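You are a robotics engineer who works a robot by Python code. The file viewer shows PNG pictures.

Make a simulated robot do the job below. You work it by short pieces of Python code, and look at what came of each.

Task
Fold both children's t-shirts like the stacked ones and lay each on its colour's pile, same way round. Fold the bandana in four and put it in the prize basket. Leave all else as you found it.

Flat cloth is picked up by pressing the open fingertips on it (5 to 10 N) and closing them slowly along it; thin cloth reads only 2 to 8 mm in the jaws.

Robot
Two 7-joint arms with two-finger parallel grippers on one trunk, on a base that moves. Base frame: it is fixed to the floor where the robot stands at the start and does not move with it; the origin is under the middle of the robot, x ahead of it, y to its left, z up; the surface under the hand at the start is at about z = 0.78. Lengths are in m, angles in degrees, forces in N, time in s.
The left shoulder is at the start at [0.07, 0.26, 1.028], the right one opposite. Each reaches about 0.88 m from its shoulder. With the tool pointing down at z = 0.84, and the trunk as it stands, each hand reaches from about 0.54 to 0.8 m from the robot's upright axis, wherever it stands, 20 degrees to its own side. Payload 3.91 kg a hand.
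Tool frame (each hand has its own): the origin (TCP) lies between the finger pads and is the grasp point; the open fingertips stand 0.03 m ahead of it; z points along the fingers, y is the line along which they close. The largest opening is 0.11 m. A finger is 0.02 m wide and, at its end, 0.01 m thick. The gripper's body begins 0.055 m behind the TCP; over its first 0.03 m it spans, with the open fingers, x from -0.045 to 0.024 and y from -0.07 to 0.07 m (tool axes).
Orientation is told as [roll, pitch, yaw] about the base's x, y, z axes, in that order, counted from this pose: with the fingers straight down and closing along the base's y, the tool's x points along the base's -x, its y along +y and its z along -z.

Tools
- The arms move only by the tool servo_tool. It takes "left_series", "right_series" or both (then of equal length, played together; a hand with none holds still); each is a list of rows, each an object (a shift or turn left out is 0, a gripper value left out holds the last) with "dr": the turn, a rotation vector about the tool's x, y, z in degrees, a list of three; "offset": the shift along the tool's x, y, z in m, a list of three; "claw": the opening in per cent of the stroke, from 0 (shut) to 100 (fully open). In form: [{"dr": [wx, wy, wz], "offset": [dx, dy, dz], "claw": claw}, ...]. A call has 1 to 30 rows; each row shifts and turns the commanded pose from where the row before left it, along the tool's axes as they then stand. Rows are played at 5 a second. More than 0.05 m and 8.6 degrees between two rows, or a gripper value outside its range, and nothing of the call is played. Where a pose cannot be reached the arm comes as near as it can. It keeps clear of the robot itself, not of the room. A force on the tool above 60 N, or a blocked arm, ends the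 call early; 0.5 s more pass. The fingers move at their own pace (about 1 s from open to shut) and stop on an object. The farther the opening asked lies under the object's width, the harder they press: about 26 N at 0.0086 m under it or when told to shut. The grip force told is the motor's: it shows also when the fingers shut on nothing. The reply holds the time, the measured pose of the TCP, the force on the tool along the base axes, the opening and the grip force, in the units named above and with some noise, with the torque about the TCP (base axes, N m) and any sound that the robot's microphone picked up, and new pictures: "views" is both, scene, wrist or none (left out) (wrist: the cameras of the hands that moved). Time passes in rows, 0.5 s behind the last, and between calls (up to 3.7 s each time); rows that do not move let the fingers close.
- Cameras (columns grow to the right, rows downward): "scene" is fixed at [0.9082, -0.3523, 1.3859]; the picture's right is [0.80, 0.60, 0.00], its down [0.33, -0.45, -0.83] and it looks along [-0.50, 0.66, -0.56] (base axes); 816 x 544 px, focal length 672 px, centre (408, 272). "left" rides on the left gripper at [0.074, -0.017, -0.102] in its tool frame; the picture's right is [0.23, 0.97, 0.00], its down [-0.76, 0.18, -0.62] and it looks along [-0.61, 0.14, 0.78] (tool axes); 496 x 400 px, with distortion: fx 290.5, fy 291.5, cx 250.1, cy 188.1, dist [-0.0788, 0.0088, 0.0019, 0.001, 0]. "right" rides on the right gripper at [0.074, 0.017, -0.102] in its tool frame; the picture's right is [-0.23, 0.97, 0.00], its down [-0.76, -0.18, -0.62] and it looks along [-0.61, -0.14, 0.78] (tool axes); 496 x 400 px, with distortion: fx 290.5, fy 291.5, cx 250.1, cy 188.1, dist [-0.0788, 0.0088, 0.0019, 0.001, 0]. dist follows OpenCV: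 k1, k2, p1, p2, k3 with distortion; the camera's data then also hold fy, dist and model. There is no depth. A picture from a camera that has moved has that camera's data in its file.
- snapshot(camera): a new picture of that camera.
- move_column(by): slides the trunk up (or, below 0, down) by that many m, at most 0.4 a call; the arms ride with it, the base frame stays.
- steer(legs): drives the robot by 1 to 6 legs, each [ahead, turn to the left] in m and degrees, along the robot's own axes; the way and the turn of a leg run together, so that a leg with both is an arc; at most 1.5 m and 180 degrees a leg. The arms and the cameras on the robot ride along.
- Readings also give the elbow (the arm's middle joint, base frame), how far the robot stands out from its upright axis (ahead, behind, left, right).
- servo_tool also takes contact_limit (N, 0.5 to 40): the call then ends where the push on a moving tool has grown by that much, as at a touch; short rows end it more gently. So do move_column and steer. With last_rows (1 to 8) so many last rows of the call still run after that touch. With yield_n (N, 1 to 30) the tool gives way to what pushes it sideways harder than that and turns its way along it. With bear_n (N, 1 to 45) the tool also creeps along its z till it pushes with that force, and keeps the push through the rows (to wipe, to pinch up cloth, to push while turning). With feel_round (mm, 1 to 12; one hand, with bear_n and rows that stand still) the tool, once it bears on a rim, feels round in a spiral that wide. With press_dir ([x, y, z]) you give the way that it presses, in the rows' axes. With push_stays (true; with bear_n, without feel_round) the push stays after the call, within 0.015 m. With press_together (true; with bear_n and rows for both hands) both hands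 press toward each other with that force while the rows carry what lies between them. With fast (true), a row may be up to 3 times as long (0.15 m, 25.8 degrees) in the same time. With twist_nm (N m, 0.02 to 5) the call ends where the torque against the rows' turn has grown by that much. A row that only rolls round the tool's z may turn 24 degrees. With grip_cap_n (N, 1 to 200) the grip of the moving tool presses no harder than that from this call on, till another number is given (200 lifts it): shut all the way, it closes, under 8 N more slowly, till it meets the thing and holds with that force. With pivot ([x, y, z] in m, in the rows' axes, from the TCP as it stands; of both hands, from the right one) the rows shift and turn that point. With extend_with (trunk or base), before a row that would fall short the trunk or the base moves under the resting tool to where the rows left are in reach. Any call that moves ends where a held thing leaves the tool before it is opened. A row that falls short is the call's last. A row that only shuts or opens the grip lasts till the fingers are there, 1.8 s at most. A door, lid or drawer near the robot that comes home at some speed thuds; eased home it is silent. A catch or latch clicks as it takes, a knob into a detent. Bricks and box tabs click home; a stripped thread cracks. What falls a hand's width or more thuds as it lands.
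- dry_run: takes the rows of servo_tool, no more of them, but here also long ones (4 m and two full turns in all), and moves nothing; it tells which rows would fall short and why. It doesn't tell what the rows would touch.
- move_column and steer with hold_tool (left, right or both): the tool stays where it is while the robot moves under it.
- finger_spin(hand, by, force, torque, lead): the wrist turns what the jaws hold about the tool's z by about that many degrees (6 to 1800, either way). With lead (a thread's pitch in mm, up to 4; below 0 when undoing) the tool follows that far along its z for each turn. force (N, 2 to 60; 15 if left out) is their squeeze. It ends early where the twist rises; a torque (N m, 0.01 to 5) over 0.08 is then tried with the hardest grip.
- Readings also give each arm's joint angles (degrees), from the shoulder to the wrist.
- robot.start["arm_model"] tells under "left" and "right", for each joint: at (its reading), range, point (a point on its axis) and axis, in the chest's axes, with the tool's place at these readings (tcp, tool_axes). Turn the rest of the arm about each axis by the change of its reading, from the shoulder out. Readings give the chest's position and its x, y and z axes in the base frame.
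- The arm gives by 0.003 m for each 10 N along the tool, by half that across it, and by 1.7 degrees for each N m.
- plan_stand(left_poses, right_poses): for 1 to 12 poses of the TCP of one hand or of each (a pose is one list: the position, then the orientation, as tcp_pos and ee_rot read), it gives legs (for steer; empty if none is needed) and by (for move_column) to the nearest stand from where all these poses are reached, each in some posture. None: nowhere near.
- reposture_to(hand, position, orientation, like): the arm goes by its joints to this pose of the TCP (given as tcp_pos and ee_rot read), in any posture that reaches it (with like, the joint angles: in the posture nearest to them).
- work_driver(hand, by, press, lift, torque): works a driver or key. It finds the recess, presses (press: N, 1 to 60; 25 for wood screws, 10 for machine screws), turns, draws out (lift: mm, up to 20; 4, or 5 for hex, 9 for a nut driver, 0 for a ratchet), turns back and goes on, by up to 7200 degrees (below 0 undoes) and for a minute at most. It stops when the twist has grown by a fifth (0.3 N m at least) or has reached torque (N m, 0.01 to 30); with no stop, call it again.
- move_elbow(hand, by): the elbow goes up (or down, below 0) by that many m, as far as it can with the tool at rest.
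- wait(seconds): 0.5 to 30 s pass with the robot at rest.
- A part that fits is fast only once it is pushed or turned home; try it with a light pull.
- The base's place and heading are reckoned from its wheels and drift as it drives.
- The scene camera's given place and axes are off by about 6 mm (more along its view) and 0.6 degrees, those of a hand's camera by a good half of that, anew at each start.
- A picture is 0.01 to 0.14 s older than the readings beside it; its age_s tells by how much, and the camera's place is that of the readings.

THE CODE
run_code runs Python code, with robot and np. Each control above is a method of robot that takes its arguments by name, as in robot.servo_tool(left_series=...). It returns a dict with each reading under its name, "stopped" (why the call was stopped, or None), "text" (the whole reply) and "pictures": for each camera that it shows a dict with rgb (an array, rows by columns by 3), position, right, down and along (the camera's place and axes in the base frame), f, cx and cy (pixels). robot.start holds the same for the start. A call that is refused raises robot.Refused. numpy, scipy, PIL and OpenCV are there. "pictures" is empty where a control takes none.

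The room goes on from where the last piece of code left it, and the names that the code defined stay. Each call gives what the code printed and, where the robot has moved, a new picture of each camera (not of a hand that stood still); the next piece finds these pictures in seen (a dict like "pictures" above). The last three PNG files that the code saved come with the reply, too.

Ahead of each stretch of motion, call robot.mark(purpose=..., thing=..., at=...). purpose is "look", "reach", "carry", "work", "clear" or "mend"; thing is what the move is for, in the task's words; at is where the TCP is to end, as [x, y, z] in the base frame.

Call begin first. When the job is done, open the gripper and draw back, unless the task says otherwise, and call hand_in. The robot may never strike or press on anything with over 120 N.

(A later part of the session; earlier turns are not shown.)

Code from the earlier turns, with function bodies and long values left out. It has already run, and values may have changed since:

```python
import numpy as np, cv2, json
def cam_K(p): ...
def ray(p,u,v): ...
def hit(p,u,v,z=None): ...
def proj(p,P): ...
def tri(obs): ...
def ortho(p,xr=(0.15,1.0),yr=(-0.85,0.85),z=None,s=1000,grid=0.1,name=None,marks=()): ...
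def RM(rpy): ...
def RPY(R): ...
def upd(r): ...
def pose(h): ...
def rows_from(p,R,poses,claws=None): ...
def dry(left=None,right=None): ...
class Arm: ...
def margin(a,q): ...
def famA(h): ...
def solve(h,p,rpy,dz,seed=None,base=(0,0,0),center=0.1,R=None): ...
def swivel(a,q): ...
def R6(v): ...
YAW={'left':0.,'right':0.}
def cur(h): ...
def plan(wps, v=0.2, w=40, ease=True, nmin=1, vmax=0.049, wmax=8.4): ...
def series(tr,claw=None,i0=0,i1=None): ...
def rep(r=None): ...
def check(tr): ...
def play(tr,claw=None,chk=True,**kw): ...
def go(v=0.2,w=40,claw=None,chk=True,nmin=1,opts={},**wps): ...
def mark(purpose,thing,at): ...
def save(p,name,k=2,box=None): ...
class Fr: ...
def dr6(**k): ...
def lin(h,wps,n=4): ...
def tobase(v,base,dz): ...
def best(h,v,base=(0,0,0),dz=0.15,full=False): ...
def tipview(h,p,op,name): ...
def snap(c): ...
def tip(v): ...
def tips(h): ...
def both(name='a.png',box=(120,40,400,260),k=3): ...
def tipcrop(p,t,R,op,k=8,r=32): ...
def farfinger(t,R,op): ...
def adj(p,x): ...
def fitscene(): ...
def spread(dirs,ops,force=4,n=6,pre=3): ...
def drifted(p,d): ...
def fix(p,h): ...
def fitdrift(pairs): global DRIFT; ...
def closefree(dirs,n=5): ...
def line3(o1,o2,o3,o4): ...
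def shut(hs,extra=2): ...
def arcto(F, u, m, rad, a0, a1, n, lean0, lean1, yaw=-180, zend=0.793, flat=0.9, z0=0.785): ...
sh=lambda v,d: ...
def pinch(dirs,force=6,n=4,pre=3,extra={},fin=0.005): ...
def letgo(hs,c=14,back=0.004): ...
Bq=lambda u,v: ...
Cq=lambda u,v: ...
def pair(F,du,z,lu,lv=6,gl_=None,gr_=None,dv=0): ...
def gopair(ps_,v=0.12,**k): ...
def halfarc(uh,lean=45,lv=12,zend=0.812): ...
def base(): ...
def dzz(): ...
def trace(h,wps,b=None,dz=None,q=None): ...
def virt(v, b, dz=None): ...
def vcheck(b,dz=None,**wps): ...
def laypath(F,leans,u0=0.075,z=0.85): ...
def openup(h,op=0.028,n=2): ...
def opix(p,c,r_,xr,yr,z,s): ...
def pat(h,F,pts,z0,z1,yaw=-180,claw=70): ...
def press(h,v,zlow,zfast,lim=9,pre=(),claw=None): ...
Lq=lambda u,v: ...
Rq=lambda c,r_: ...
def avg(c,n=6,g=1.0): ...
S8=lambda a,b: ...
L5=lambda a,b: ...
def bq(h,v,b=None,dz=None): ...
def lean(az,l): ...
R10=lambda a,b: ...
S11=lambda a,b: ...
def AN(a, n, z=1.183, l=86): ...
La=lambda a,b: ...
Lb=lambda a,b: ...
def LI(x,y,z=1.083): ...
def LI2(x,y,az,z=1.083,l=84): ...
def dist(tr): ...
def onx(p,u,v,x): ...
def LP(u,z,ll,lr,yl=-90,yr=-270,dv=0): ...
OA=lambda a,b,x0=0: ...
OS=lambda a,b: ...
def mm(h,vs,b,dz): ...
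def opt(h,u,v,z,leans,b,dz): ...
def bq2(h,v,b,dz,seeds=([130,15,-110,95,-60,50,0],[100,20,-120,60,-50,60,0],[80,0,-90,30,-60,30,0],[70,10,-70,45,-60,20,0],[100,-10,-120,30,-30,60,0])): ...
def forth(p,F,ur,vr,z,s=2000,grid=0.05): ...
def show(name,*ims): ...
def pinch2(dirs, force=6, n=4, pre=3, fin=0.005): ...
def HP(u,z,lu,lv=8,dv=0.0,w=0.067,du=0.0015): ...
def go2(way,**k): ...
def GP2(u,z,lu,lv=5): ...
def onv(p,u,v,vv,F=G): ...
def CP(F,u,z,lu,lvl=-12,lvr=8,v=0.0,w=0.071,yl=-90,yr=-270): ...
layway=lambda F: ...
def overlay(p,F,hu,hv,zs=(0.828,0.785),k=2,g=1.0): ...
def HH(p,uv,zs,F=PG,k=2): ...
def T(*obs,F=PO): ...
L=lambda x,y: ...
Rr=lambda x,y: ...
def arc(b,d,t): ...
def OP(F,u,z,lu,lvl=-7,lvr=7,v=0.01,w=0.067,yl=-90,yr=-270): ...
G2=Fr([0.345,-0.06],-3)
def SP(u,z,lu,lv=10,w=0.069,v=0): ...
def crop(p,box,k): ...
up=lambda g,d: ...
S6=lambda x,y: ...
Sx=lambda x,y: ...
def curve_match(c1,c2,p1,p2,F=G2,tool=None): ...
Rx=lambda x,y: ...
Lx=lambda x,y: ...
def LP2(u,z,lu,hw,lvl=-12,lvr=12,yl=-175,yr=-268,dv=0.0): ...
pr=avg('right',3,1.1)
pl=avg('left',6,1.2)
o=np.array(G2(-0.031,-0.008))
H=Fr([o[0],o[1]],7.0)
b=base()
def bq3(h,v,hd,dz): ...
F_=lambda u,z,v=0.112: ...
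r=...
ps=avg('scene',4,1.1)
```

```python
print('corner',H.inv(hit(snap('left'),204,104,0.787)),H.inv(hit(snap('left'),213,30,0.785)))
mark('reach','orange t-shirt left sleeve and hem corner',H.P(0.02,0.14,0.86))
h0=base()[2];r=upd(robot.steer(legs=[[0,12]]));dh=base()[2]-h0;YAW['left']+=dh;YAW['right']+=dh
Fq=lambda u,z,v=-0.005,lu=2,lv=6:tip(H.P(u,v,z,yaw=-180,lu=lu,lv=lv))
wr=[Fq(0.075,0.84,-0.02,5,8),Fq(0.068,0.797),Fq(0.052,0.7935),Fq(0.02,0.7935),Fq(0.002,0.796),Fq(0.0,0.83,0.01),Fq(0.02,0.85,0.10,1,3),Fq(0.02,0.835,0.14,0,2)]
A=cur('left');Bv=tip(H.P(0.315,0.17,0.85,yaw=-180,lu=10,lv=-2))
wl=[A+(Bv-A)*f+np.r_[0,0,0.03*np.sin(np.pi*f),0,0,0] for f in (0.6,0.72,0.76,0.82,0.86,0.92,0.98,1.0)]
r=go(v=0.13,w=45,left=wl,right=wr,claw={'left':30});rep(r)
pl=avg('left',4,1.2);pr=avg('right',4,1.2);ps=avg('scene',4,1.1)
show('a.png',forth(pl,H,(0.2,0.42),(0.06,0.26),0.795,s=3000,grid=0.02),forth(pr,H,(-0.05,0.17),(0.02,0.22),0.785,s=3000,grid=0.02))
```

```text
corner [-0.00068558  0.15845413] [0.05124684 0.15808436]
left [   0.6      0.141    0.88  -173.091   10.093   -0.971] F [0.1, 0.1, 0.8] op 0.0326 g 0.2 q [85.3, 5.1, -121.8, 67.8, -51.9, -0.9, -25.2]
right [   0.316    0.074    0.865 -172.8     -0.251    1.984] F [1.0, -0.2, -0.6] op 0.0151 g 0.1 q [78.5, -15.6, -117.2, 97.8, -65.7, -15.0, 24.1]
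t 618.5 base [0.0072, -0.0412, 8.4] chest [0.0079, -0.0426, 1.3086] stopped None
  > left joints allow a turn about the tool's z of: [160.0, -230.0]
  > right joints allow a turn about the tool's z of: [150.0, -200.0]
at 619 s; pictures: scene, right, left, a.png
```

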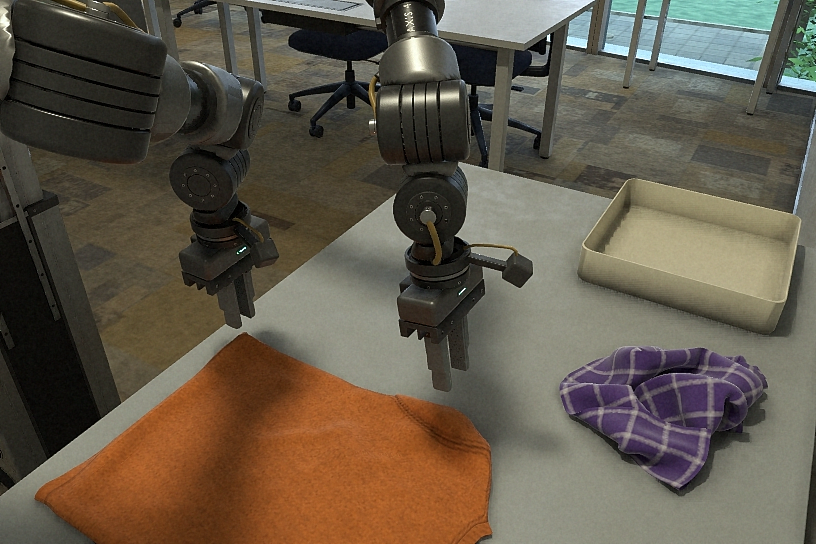

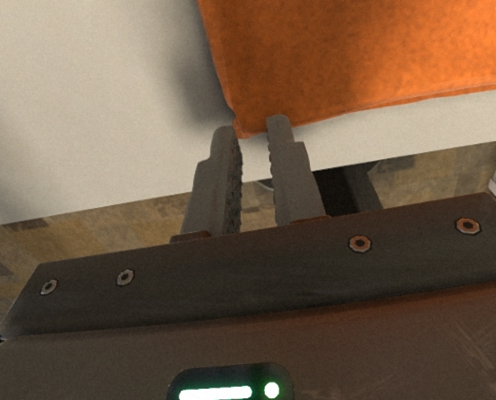

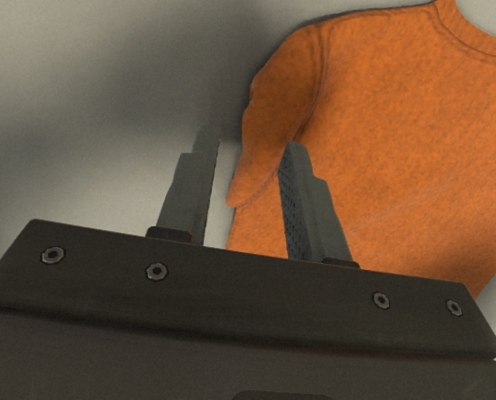

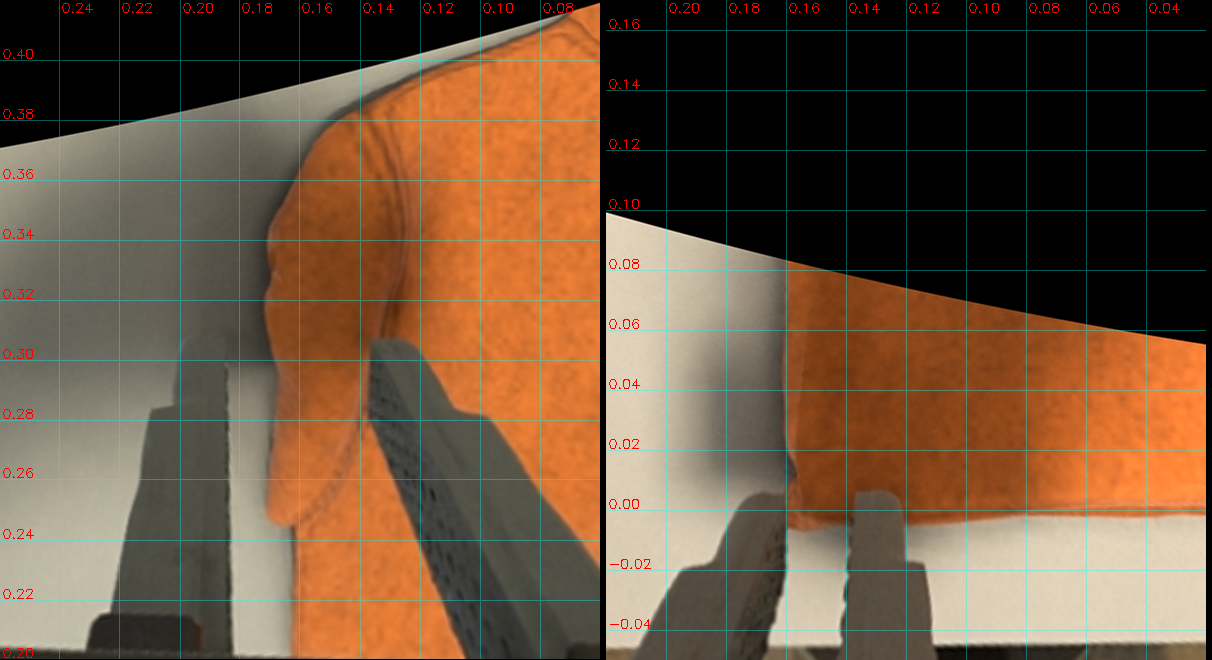

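```python
gl=H.P(0.333,0.158,0.793,yaw=-180,lu=9,lv=0);gr=H.P(0.018,0.1457,0.789,yaw=-180,lv=1)
r=go(v=0.08,w=20,claw={'right':26},left=[tip(sh(gl,[0,0,0.028])),tip(gl)],right=[tip(sh(gr,[0,0,0.024])),tip(gr)],nmin=6)
r=pinch2({'left':-H.v,'right':-H.v},pre=4); print(H.inv(tips('left')),H.inv(tips('right')),tips('left')[2],tips('right')[2])
mark('work','orange t-shirt left side',H.P(0.333,0.0,0.82))
Q=lambda u,v,z,lu=0,lv=0:tip(H.P(u,v,z,yaw=-180,lu=lu,lv=lv))
wl=[Q(0.332,0.146,0.805,12,1),Q(0.329,0.138,0.826,17,3),Q(0.326,0.128,0.838,21,6)]
wr=[Q(0.017,0.133,0.795,0,5),Q(0.015,0.128,0.808,0,12),Q(0.013,0.115,0.82,0,20)]
r=go(v=0.07,w=20,left=wl,right=wr); rep(r)
pl=avg('left',3,1.2);pr=avg('right',3,1.2);ps=avg('scene',3,1.1)
show('a.png',crop(pl,(100,0,400,240),2),crop(pr,(100,0,400,240),2),crop(ps,(180,290,540,544),2))
```

```text
[0.33470823 0.14389514] [0.01770549 0.13383246] 0.7838776309149781 0.7828046148309504
left [   0.612    0.096    0.864 -173.207   20.271    8.566] F [0.7, -0.8, 0.9] op 0.0056 g 4.6 q [82.1, -5.3, -124.4, 63.3, -55.2, -14.8, -18.6]
right [   0.315    0.039    0.846 -173.1     -2.403   19.855] F [0.9, 0.4, -0.7] op 0.0037 g 26.2 q [70.6, 3.7, -116.1, 110.3, -48.2, -31.9, 6.6]
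t 624.6 base [0.0072, -0.0412, 8.4] chest [0.0081, -0.0427, 1.3098] stopped None
  > left joints allow a turn about the tool's z of: [170.0, -360.0]
  > right joints allow a turn about the tool's z of: [170.0, -190.0]
at 625 s; pictures: scene, right, left, a.png
```

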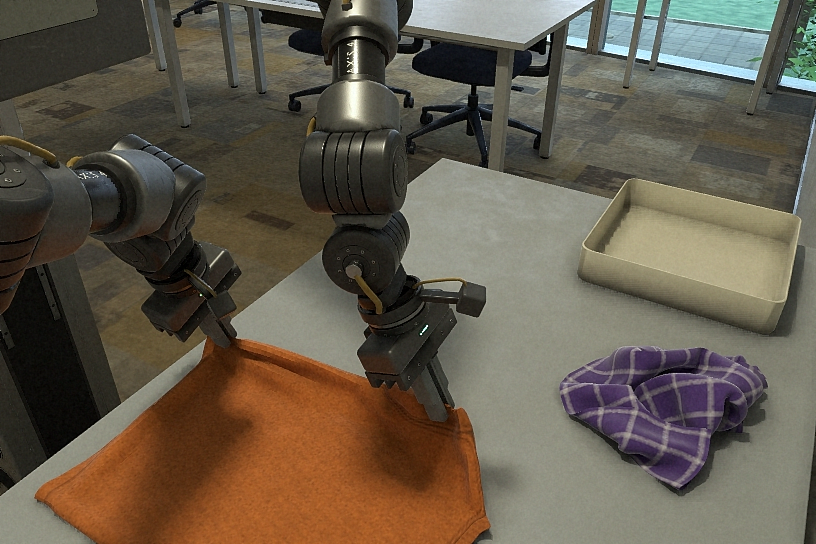

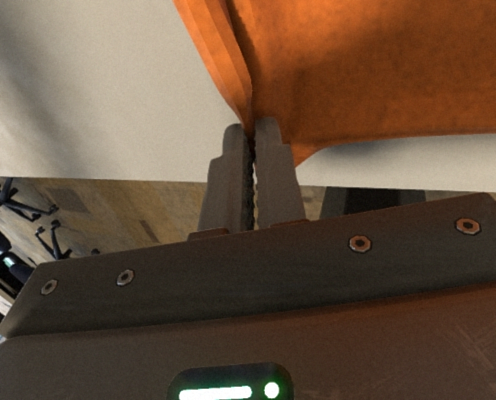

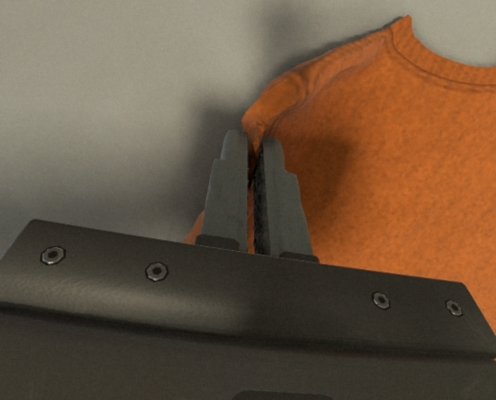

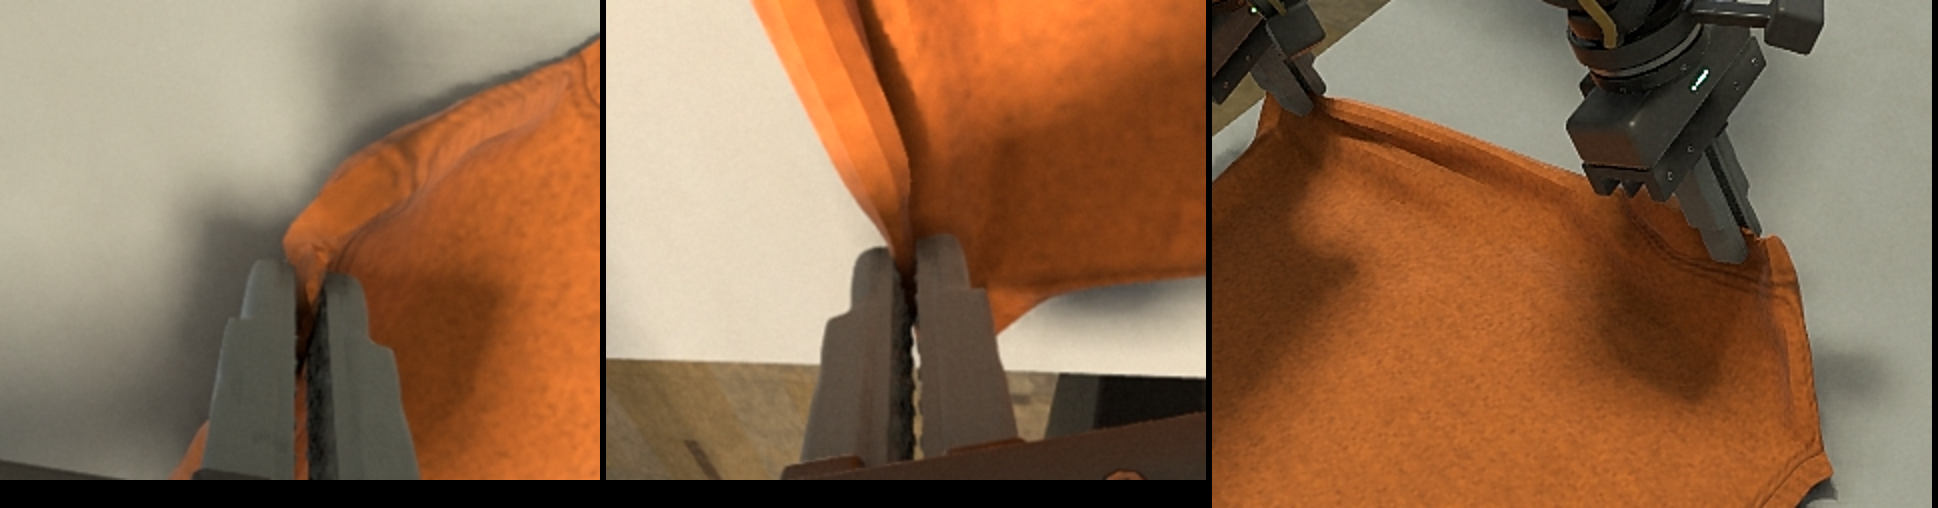

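```python
h0=base()[2];r=upd(robot.steer(legs=[[0,-9.5]]));dh=base()[2]-h0;YAW['left']+=dh;YAW['right']+=dh
print(H.inv(tips('left')),H.inv(tips('right')))
wr=[Q(0.018,0.036,0.814,0,34),Q(0.018,0.023,0.803,0,43)]
wl=[Q(0.334,0.012,0.828,26,16),Q(0.334,0.001,0.812,28,24)]
r=go(v=0.07,w=20,left=wl,right=wr); rep(r)
pl=avg('left',3,1.2);pr=avg('right',3,1.2);ps=avg('scene',4,1.1)
show('a.png',forth(ps,H,(-0.05,0.47),(-0.2,0.2),0.79,s=1600),forth(pl,H,(-0.05,0.47),(-0.2,0.2),0.79,s=1600))
```

```text
[0.32834089 0.02282844] [0.01811303 0.06116596]
left [   0.633   -0.038    0.836 -172.982   25.06    27.215] F [1.1, -1.6, 1.2] op 0.0056 g 5.3 q [51.2, -13.7, -63.9, 37.2, -28.4, -83.2, -90.7]
right [   0.332   -0.061    0.825 -172.822   -5.118   42.393] F [0.8, 0.6, -1.1] op 0.0037 g 26.4 q [60.5, 26.3, -115.9, 108.4, -18.0, -15.0, -39.2]
t 631.1 base [0.0087, -0.045, -1.1] chest [0.008, -0.043, 1.3097] stopped None
  > left joints allow a turn about the tool's z of: [90.0, -110.0]
  > right joints allow a turn about the tool's z of: [220.0, -140.0]
at 631 s; pictures: scene, right, left, a.png
```

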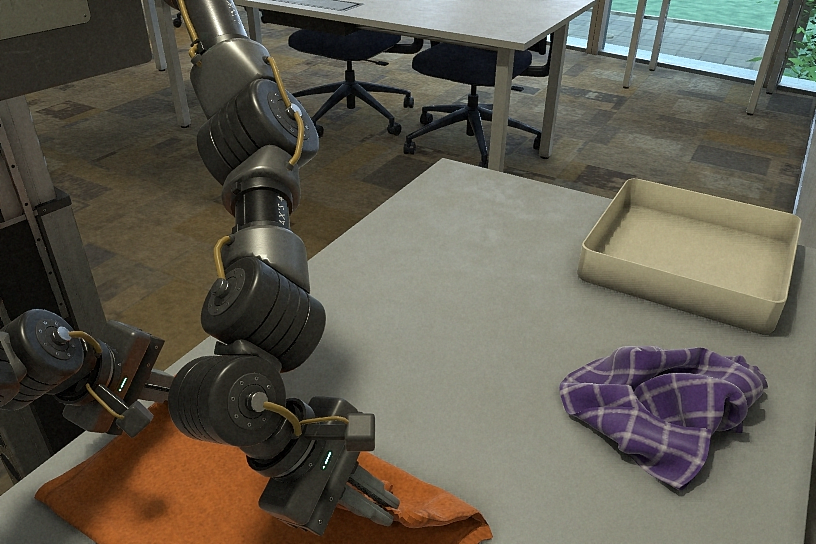

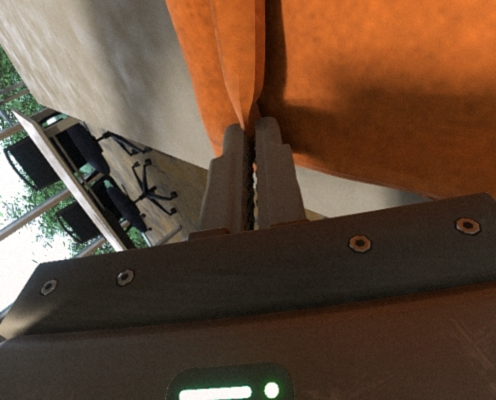

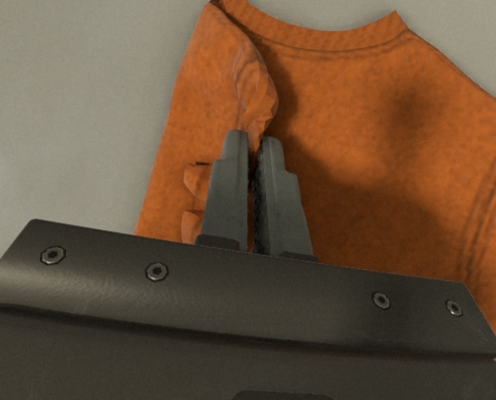

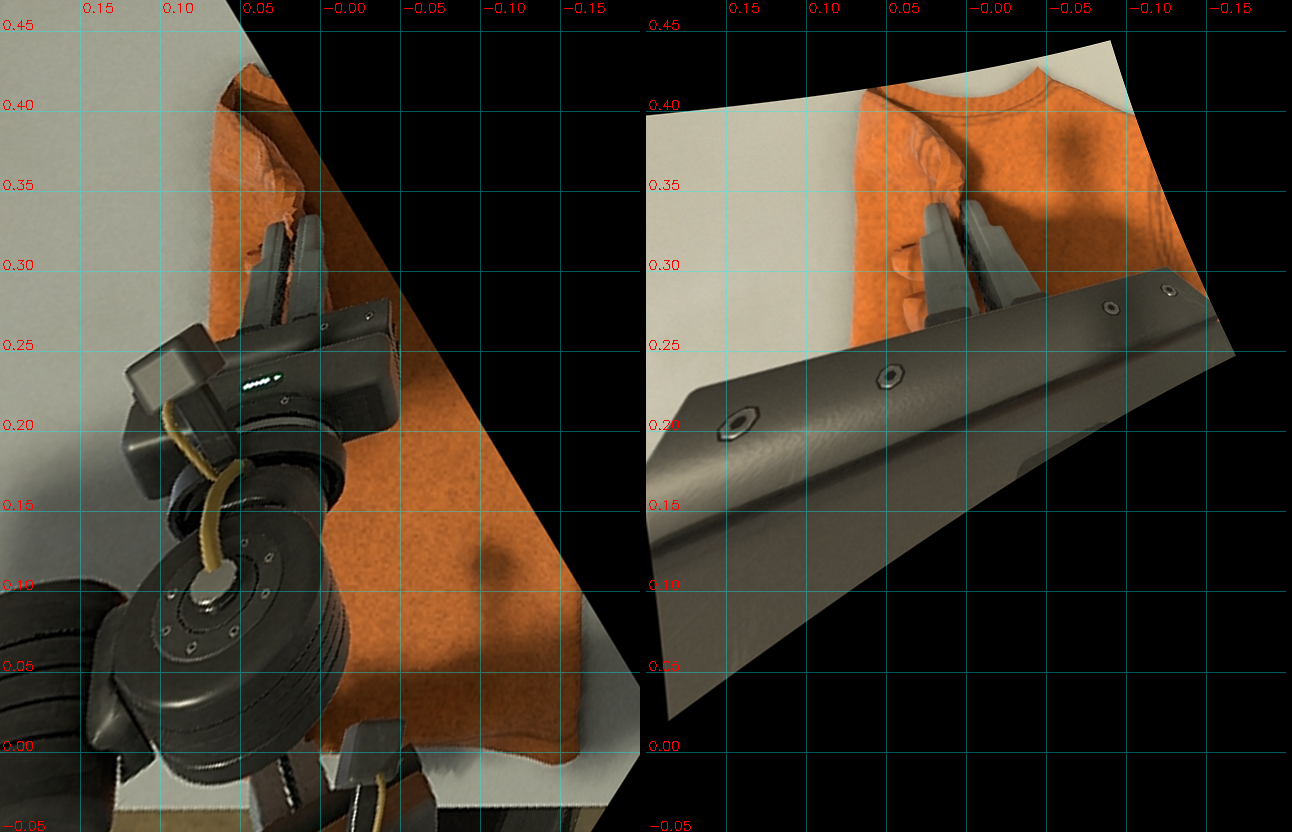

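```python
for uv in [(167,3),(185,75),(205,130),(215,152)]: print(uv,[H.inv(hit(pr,*uv,z)).round(3).tolist() for z in (0.785,0.792,0.80)])
print(H.inv(pr['position']),pr['position'][2])
show('a.png',crop(pr,(120,0,400,240),4))
```

```text
(167, 3) [[0.085, 0.09], [0.085, 0.079], [0.086, 0.066]]
(185, 75) [[0.041, 0.097], [0.045, 0.086], [0.048, 0.073]]
(205, 130) [[-0.001, 0.097], [0.005, 0.085], [0.012, 0.072]]
(215, 152) [[-0.02, 0.093], [-0.013, 0.082], [-0.004, 0.069]]
[ 0.09031486 -0.07822295] 0.89216858
at 631 s; pictures: a.png
```

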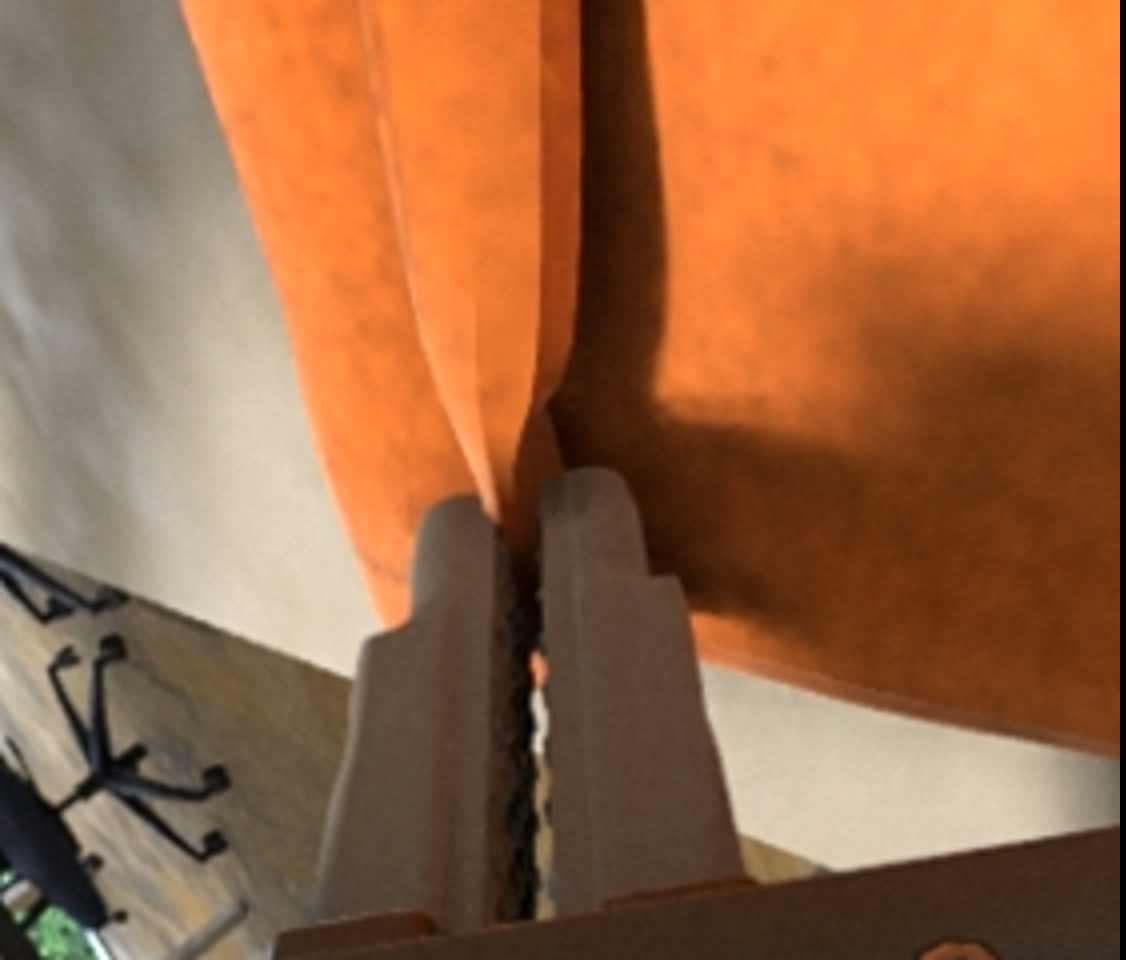

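```python
r=go(v=0.04,w=20,right=[Q(0.018,0.022,0.798,0,45)],left=[Q(0.336,0.022,0.805,28,26)],nmin=3)
mark('clear','orange t-shirt',H.P(0.3,0.0,0.9))
r=letgo(['left','right'],c=15)
a,b_=cur('right'),cur('left')
r=go(v=0.1,right=[sh(a,-0.025*R6(a)[:,2]),sh(a,-0.06*R6(a)[:,2]+[0.01,-0.01,0.04])],left=[sh(b_,-0.022*R6(b_)[:,2]+[0,0,0.003]),H.P(0.27,0.03,0.93,yaw=-180,lu=24,lv=2)]); rep(r)
pl=avg('left',3,1.2);pr=avg('right',3,1.2);ps=avg('scene',4,1.1)
show('a.png',forth(ps,H,(-0.05,0.47),(-0.2,0.2),0.79,s=1600),forth(pl,H,(-0.05,0.47),(-0.2,0.2),0.79,s=1600))
```

```text
left [   0.579   -0.004    0.93  -173.03    23.676    4.978] F [0.5, -1.0, 1.2] op 0.0167 g 0.0 q [29.3, -8.0, -22.3, 88.6, -48.2, -103.5, -102.4]
right [   0.347   -0.119    0.904 -173.1     -5.43    44.873] F [1.0, 0.4, -0.6] op 0.0167 g 0.1 q [69.8, 37.9, -115.0, 120.0, -21.2, -9.7, -35.9]
t 635.4 base [0.0087, -0.045, -1.1] chest [0.0082, -0.0432, 1.3103] stopped None
  > left joints allow a turn about the tool's z of: [60.0, -100.0]
  > right joints allow a turn about the tool's z of: [210.0, -140.0]
at 635 s; pictures: scene, right, left, a.png
```

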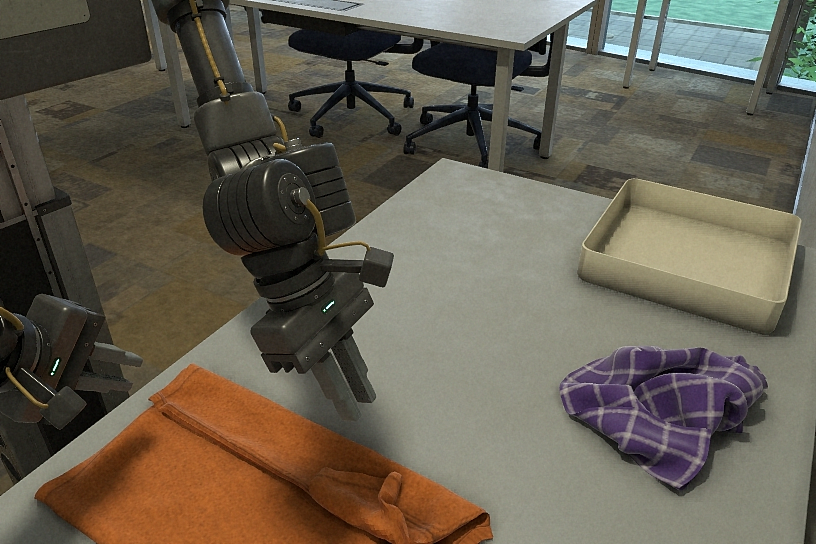

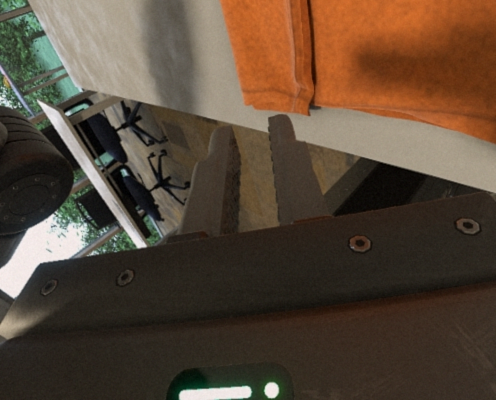

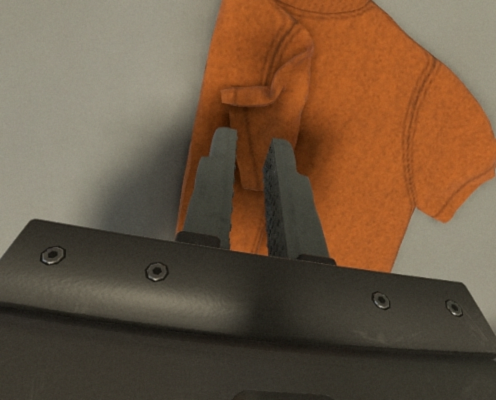

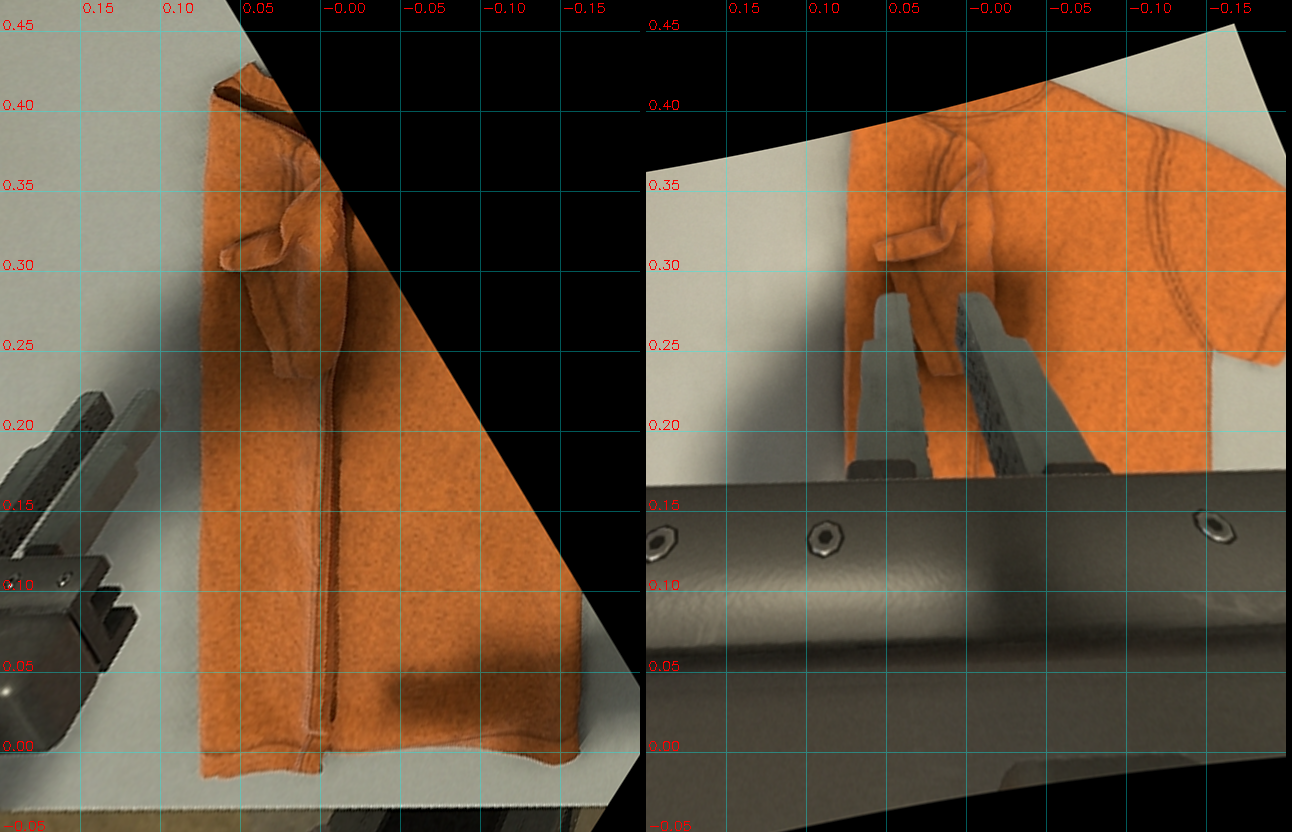

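```python
print([H.inv(hit(pl,*uv,0.785)).round(3).tolist() for uv in [(445,222),(470,195),(494,176),(494,138),(415,208)]])
mark('reach','orange t-shirt right sleeve and hem corner',H.P(0.30,-0.21,0.88))
h0=base()[2];r=upd(robot.steer(legs=[[0,-8.5]]));dh=base()[2]-h0;YAW['left']+=dh;YAW['right']+=dh
r=go(v=0.17,w=40,claw={'right':26},right=[H.P(0.16,-0.22,0.92,yaw=-180,lu=8,lv=22),H.P(0.29,-0.215,0.89,yaw=-180,lu=16,lv=3)])
P0=H.P(0.03,-0.135,0.915,yaw=-180,lu=3,lv=-8);m,q=bq2('left',P0,base(),dzz());print(m,q)
r=upd(robot.reposture_to(hand='left',position=P0[:3].tolist(),orientation=[float(x) for x in RPY(R6(P0))],like=[float(x) for x in q]));YAW['left']=P0[3];rep(r)
pl=avg('left',4,1.2);pr=avg('right',4,1.2)
show('a.png',forth(pl,H,(-0.05,0.17),(-0.24,-0.04),0.785,s=3000,grid=0.02),forth(pr,H,(0.19,0.41),(-0.28,-0.08),0.785,s=3000,grid=0.02))
```

```text
[[0.241, -0.199], [0.275, -0.216], [0.3, -0.236], [0.337, -0.219], [0.249, -0.159]]
10 [84, -13, -112, 98, -65, -15, 36]
left [   0.36    -0.196    0.915 -173.02     4.071   -7.654] F [-0.2, 0.3, 0.4] op 0.0167 g 0.1 q [83.2, -13.2, -111.0, 97.5, -66.8, -16.4, 36.1]
right [   0.627   -0.245    0.89  -172.964   15.517    4.957] F [1.0, 0.3, -0.6] op 0.0287 g 0.0 q [85.8, 7.2, -122.7, 66.6, -44.4, -1.0, -42.7]
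t 644.8 base [0.0049, -0.0453, -9.5] chest [0.0079, -0.0431, 1.3103] stopped None
at 645 s; pictures: scene, right, left, a.png
```

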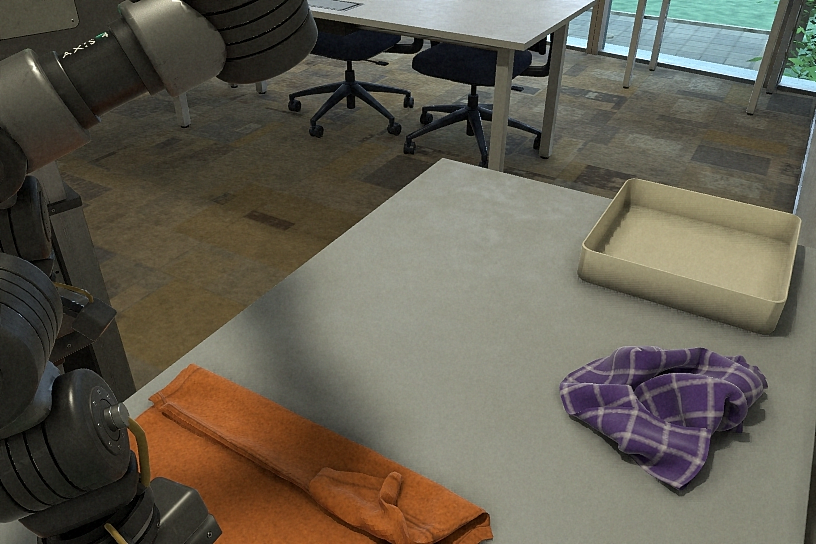

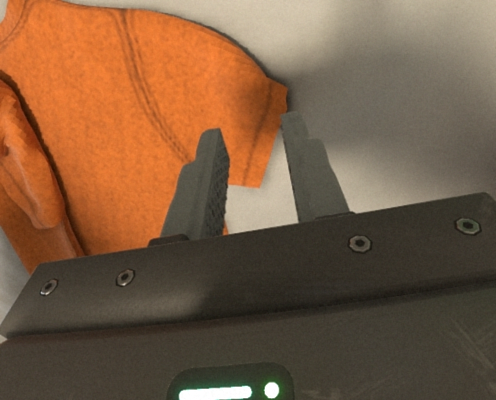

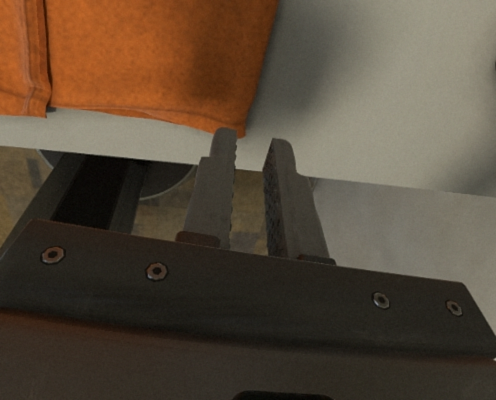

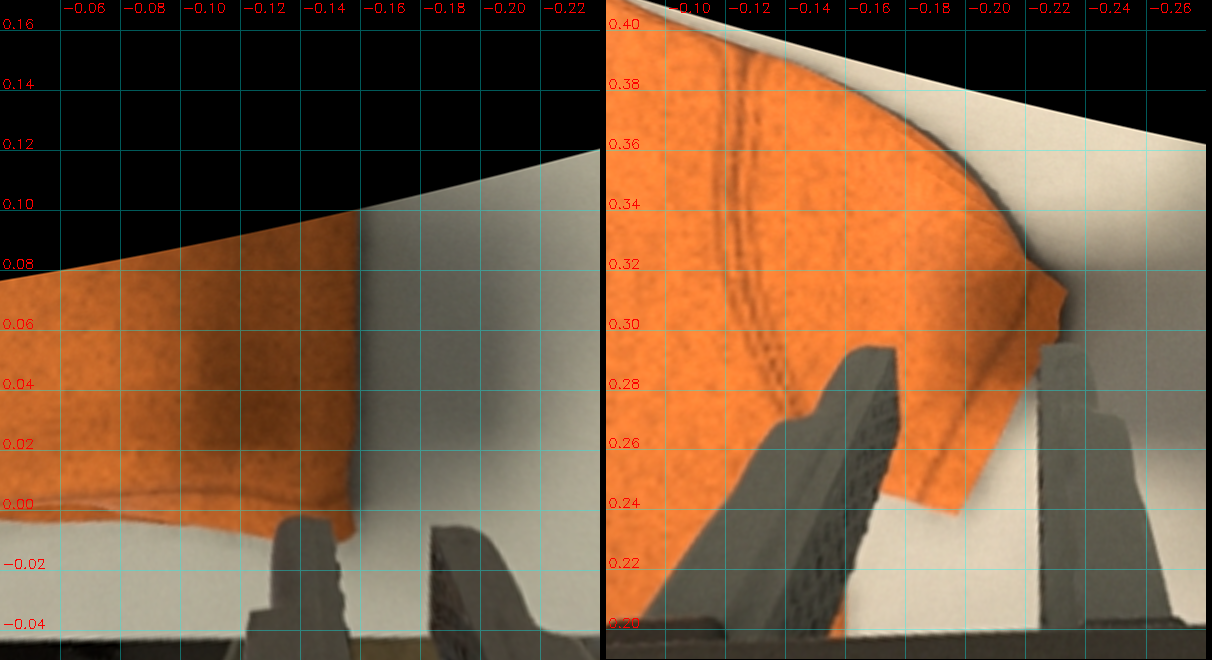

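```python
gl=H.P(0.016,-0.1430,0.789,yaw=-180,lv=-2);gr=H.P(0.333,-0.2025,0.7905,yaw=-180,lu=17,lv=0)
r=go(v=0.08,w=20,claw={'left':26},left=[tip(sh(gl,[0,0,0.03])),tip(gl)],right=[tip(sh(gr,[0,0,0.025])),tip(gr)],nmin=6)
r=pinch2({'left':H.v,'right':H.v},pre=4); print(H.inv(tips('left')),H.inv(tips('right')),tips('left')[2],tips('right')[2])
mark('work','orange t-shirt right side',H.P(0.333,0.005,0.82))
wl=[Q(0.016,-0.131,0.793,0,-5),Q(0.016,-0.128,0.804,0,-11),Q(0.016,-0.120,0.815,0,-18)]
wr=[Q(0.334,-0.19,0.81,19,0),Q(0.337,-0.175,0.85,22,-2),Q(0.339,-0.15,0.872,24,-5)]
r=go(v=0.08,w=20,left=wl,right=wr); rep(r)
pl=avg('left',3,1.2);pr=avg('right',3,1.2)
show('a.png',crop(pl,(100,0,400,240),3),crop(pr,(60,0,400,240),3))
```

```text
[ 0.0147395  -0.13313227] [ 0.33613123 -0.19160794] 0.7825205591430312 0.7851416927854831
left [   0.344   -0.173    0.841 -173.       2.181  -17.767] F [0.2, 0.9, 0.7] op 0.0041 g 4.2 q [71.1, -2.9, -114.6, 100.3, -52.0, -30.7, 21.9]
right [   0.656   -0.172    0.896 -172.781   24.31    -2.237] F [0.8, -0.1, -1.1] op 0.0027 g 26.1 q [82.9, -4.7, -119.2, 57.6, -50.3, -12.8, -41.1]
t 651.4 base [0.0049, -0.0453, -9.5] chest [0.0081, -0.0428, 1.3093] stopped None
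  > left joints allow a turn about the tool's z of: [210.0, -170.0]
  > right joints allow a turn about the tool's z of: [360.0, -150.0]
at 652 s; pictures: scene, right, left, a.png
```

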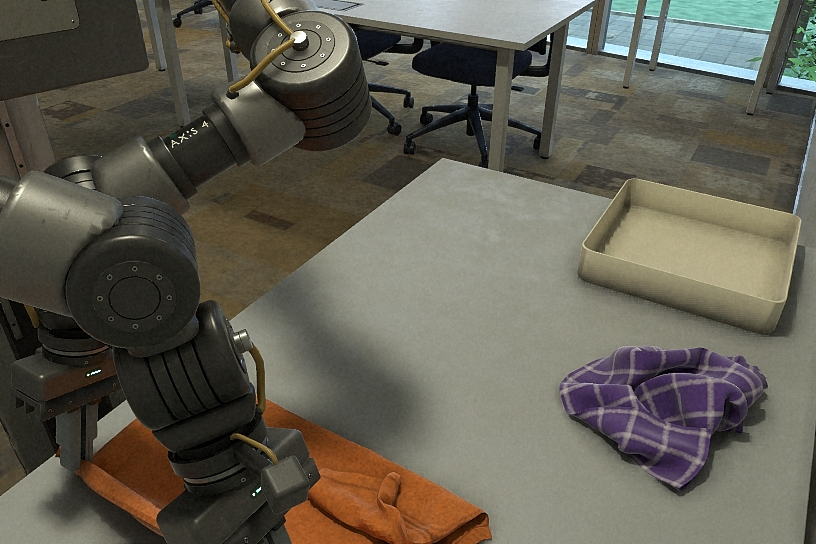

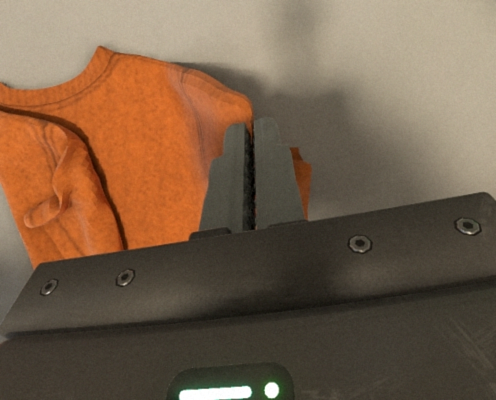

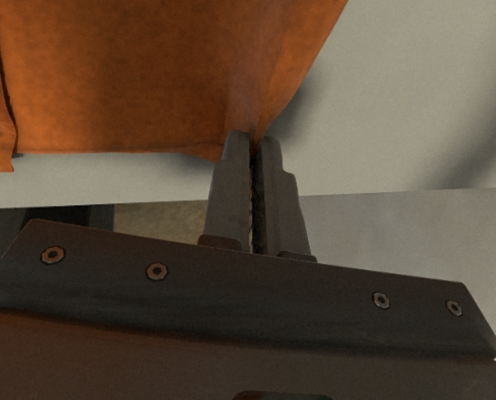

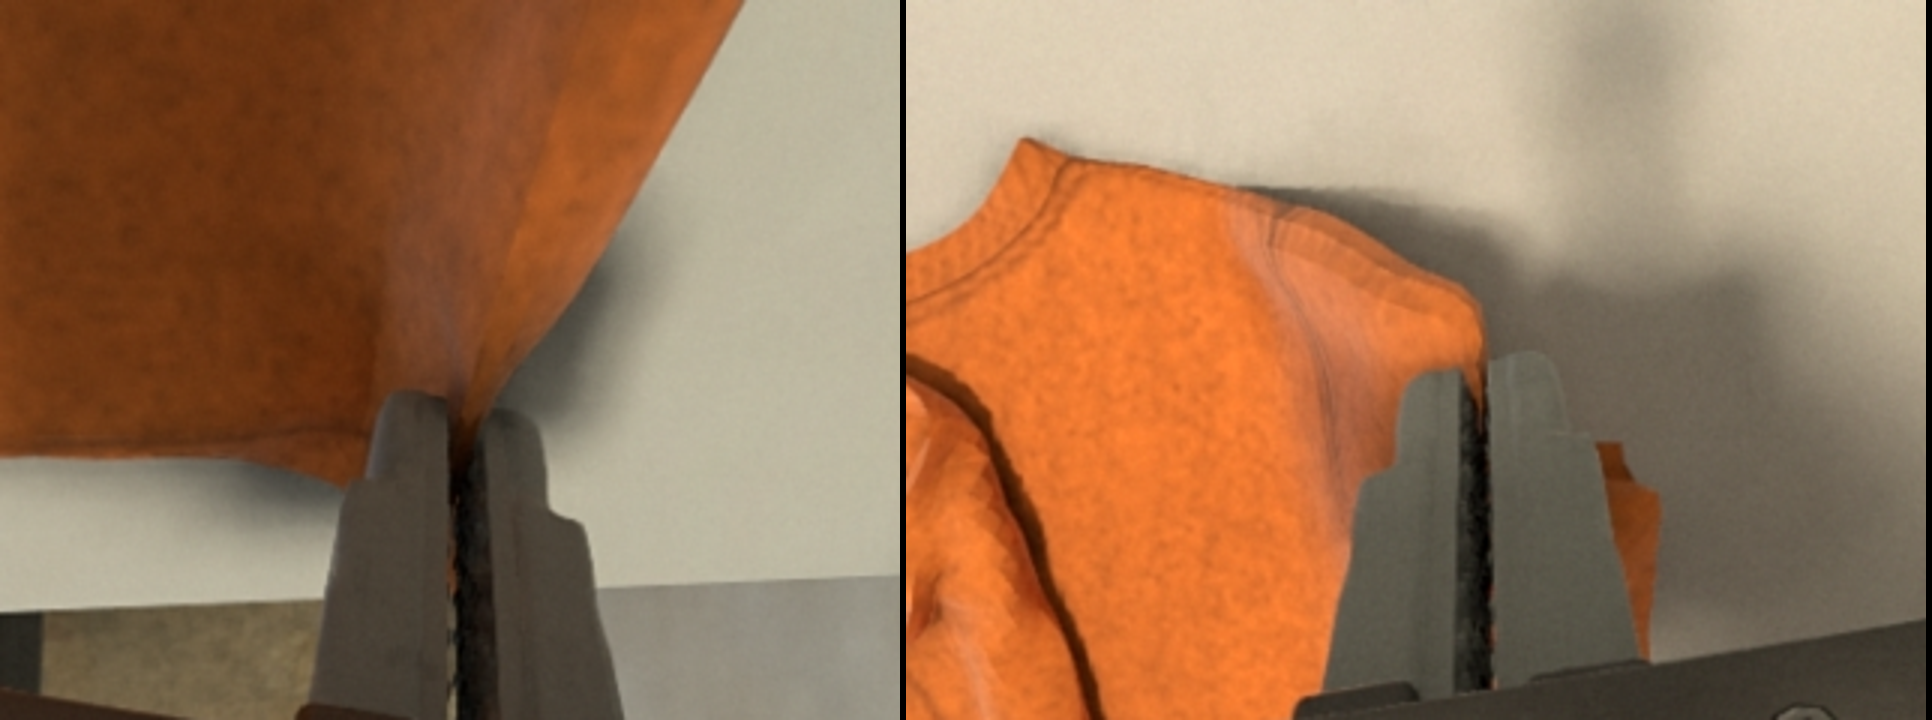

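```python
h0=base()[2];r=upd(robot.steer(legs=[[0,9.3]]));dh=base()[2]-h0;YAW['left']+=dh;YAW['right']+=dh
print(H.inv(tips('left')),H.inv(tips('right')))
wl=[Q(0.017,-0.056,0.811,0,-34),Q(0.017,-0.049,0.802,0,-43)]
wr=[Q(0.340,-0.012,0.848,30,-8),Q(0.338,0.000,0.825,34,-12)]
print([bq2('right',w,base(),dzz()) for w in wr])
r=go(v=0.07,w=20,left=wl,right=wr); rep(r)
pl=avg('left',3,1.2);pr=avg('right',3,1.2);ps=avg('scene',4,1.1)
show('a.png',forth(pl,H,(-0.05,0.2),(-0.15,0.15),0.793,s=2400),forth(pr,H,(0.2,0.47),(-0.15,0.15),0.793,s=2400))
```

```text
[ 0.04197576 -0.0655397 ] [ 0.36466283 -0.04337337]
[(18, [68, -5, -94, 56, -60, -45, -46]), (15, [62, -8, -91, 52, -53, -56, -55])]
left [   0.334   -0.092    0.824 -173.118    5.468  -42.551] F [-0.5, 2.9, 2.6] op 0.0041 g 4.2 q [58.7, 17.7, -118.9, 108.2, -8.8, -31.4, -27.0]
right [   0.632   -0.021    0.849 -173.107   35.491   -7.838] F [0.8, 0.2, -1.1] op 0.0027 g 25.7 q [73.2, -14.9, -118.9, 51.1, -55.8, -34.1, -28.1]
t 656.4 base [0.0074, -0.0417, -0.4] chest [0.008, -0.0427, 1.3092] stopped None
  > left joints allow a turn about the tool's z of: [160.0, -220.0]
  > right joints allow a turn about the tool's z of: [310.0, -80.0]
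at 656 s; pictures: scene, right, left, a.png
```

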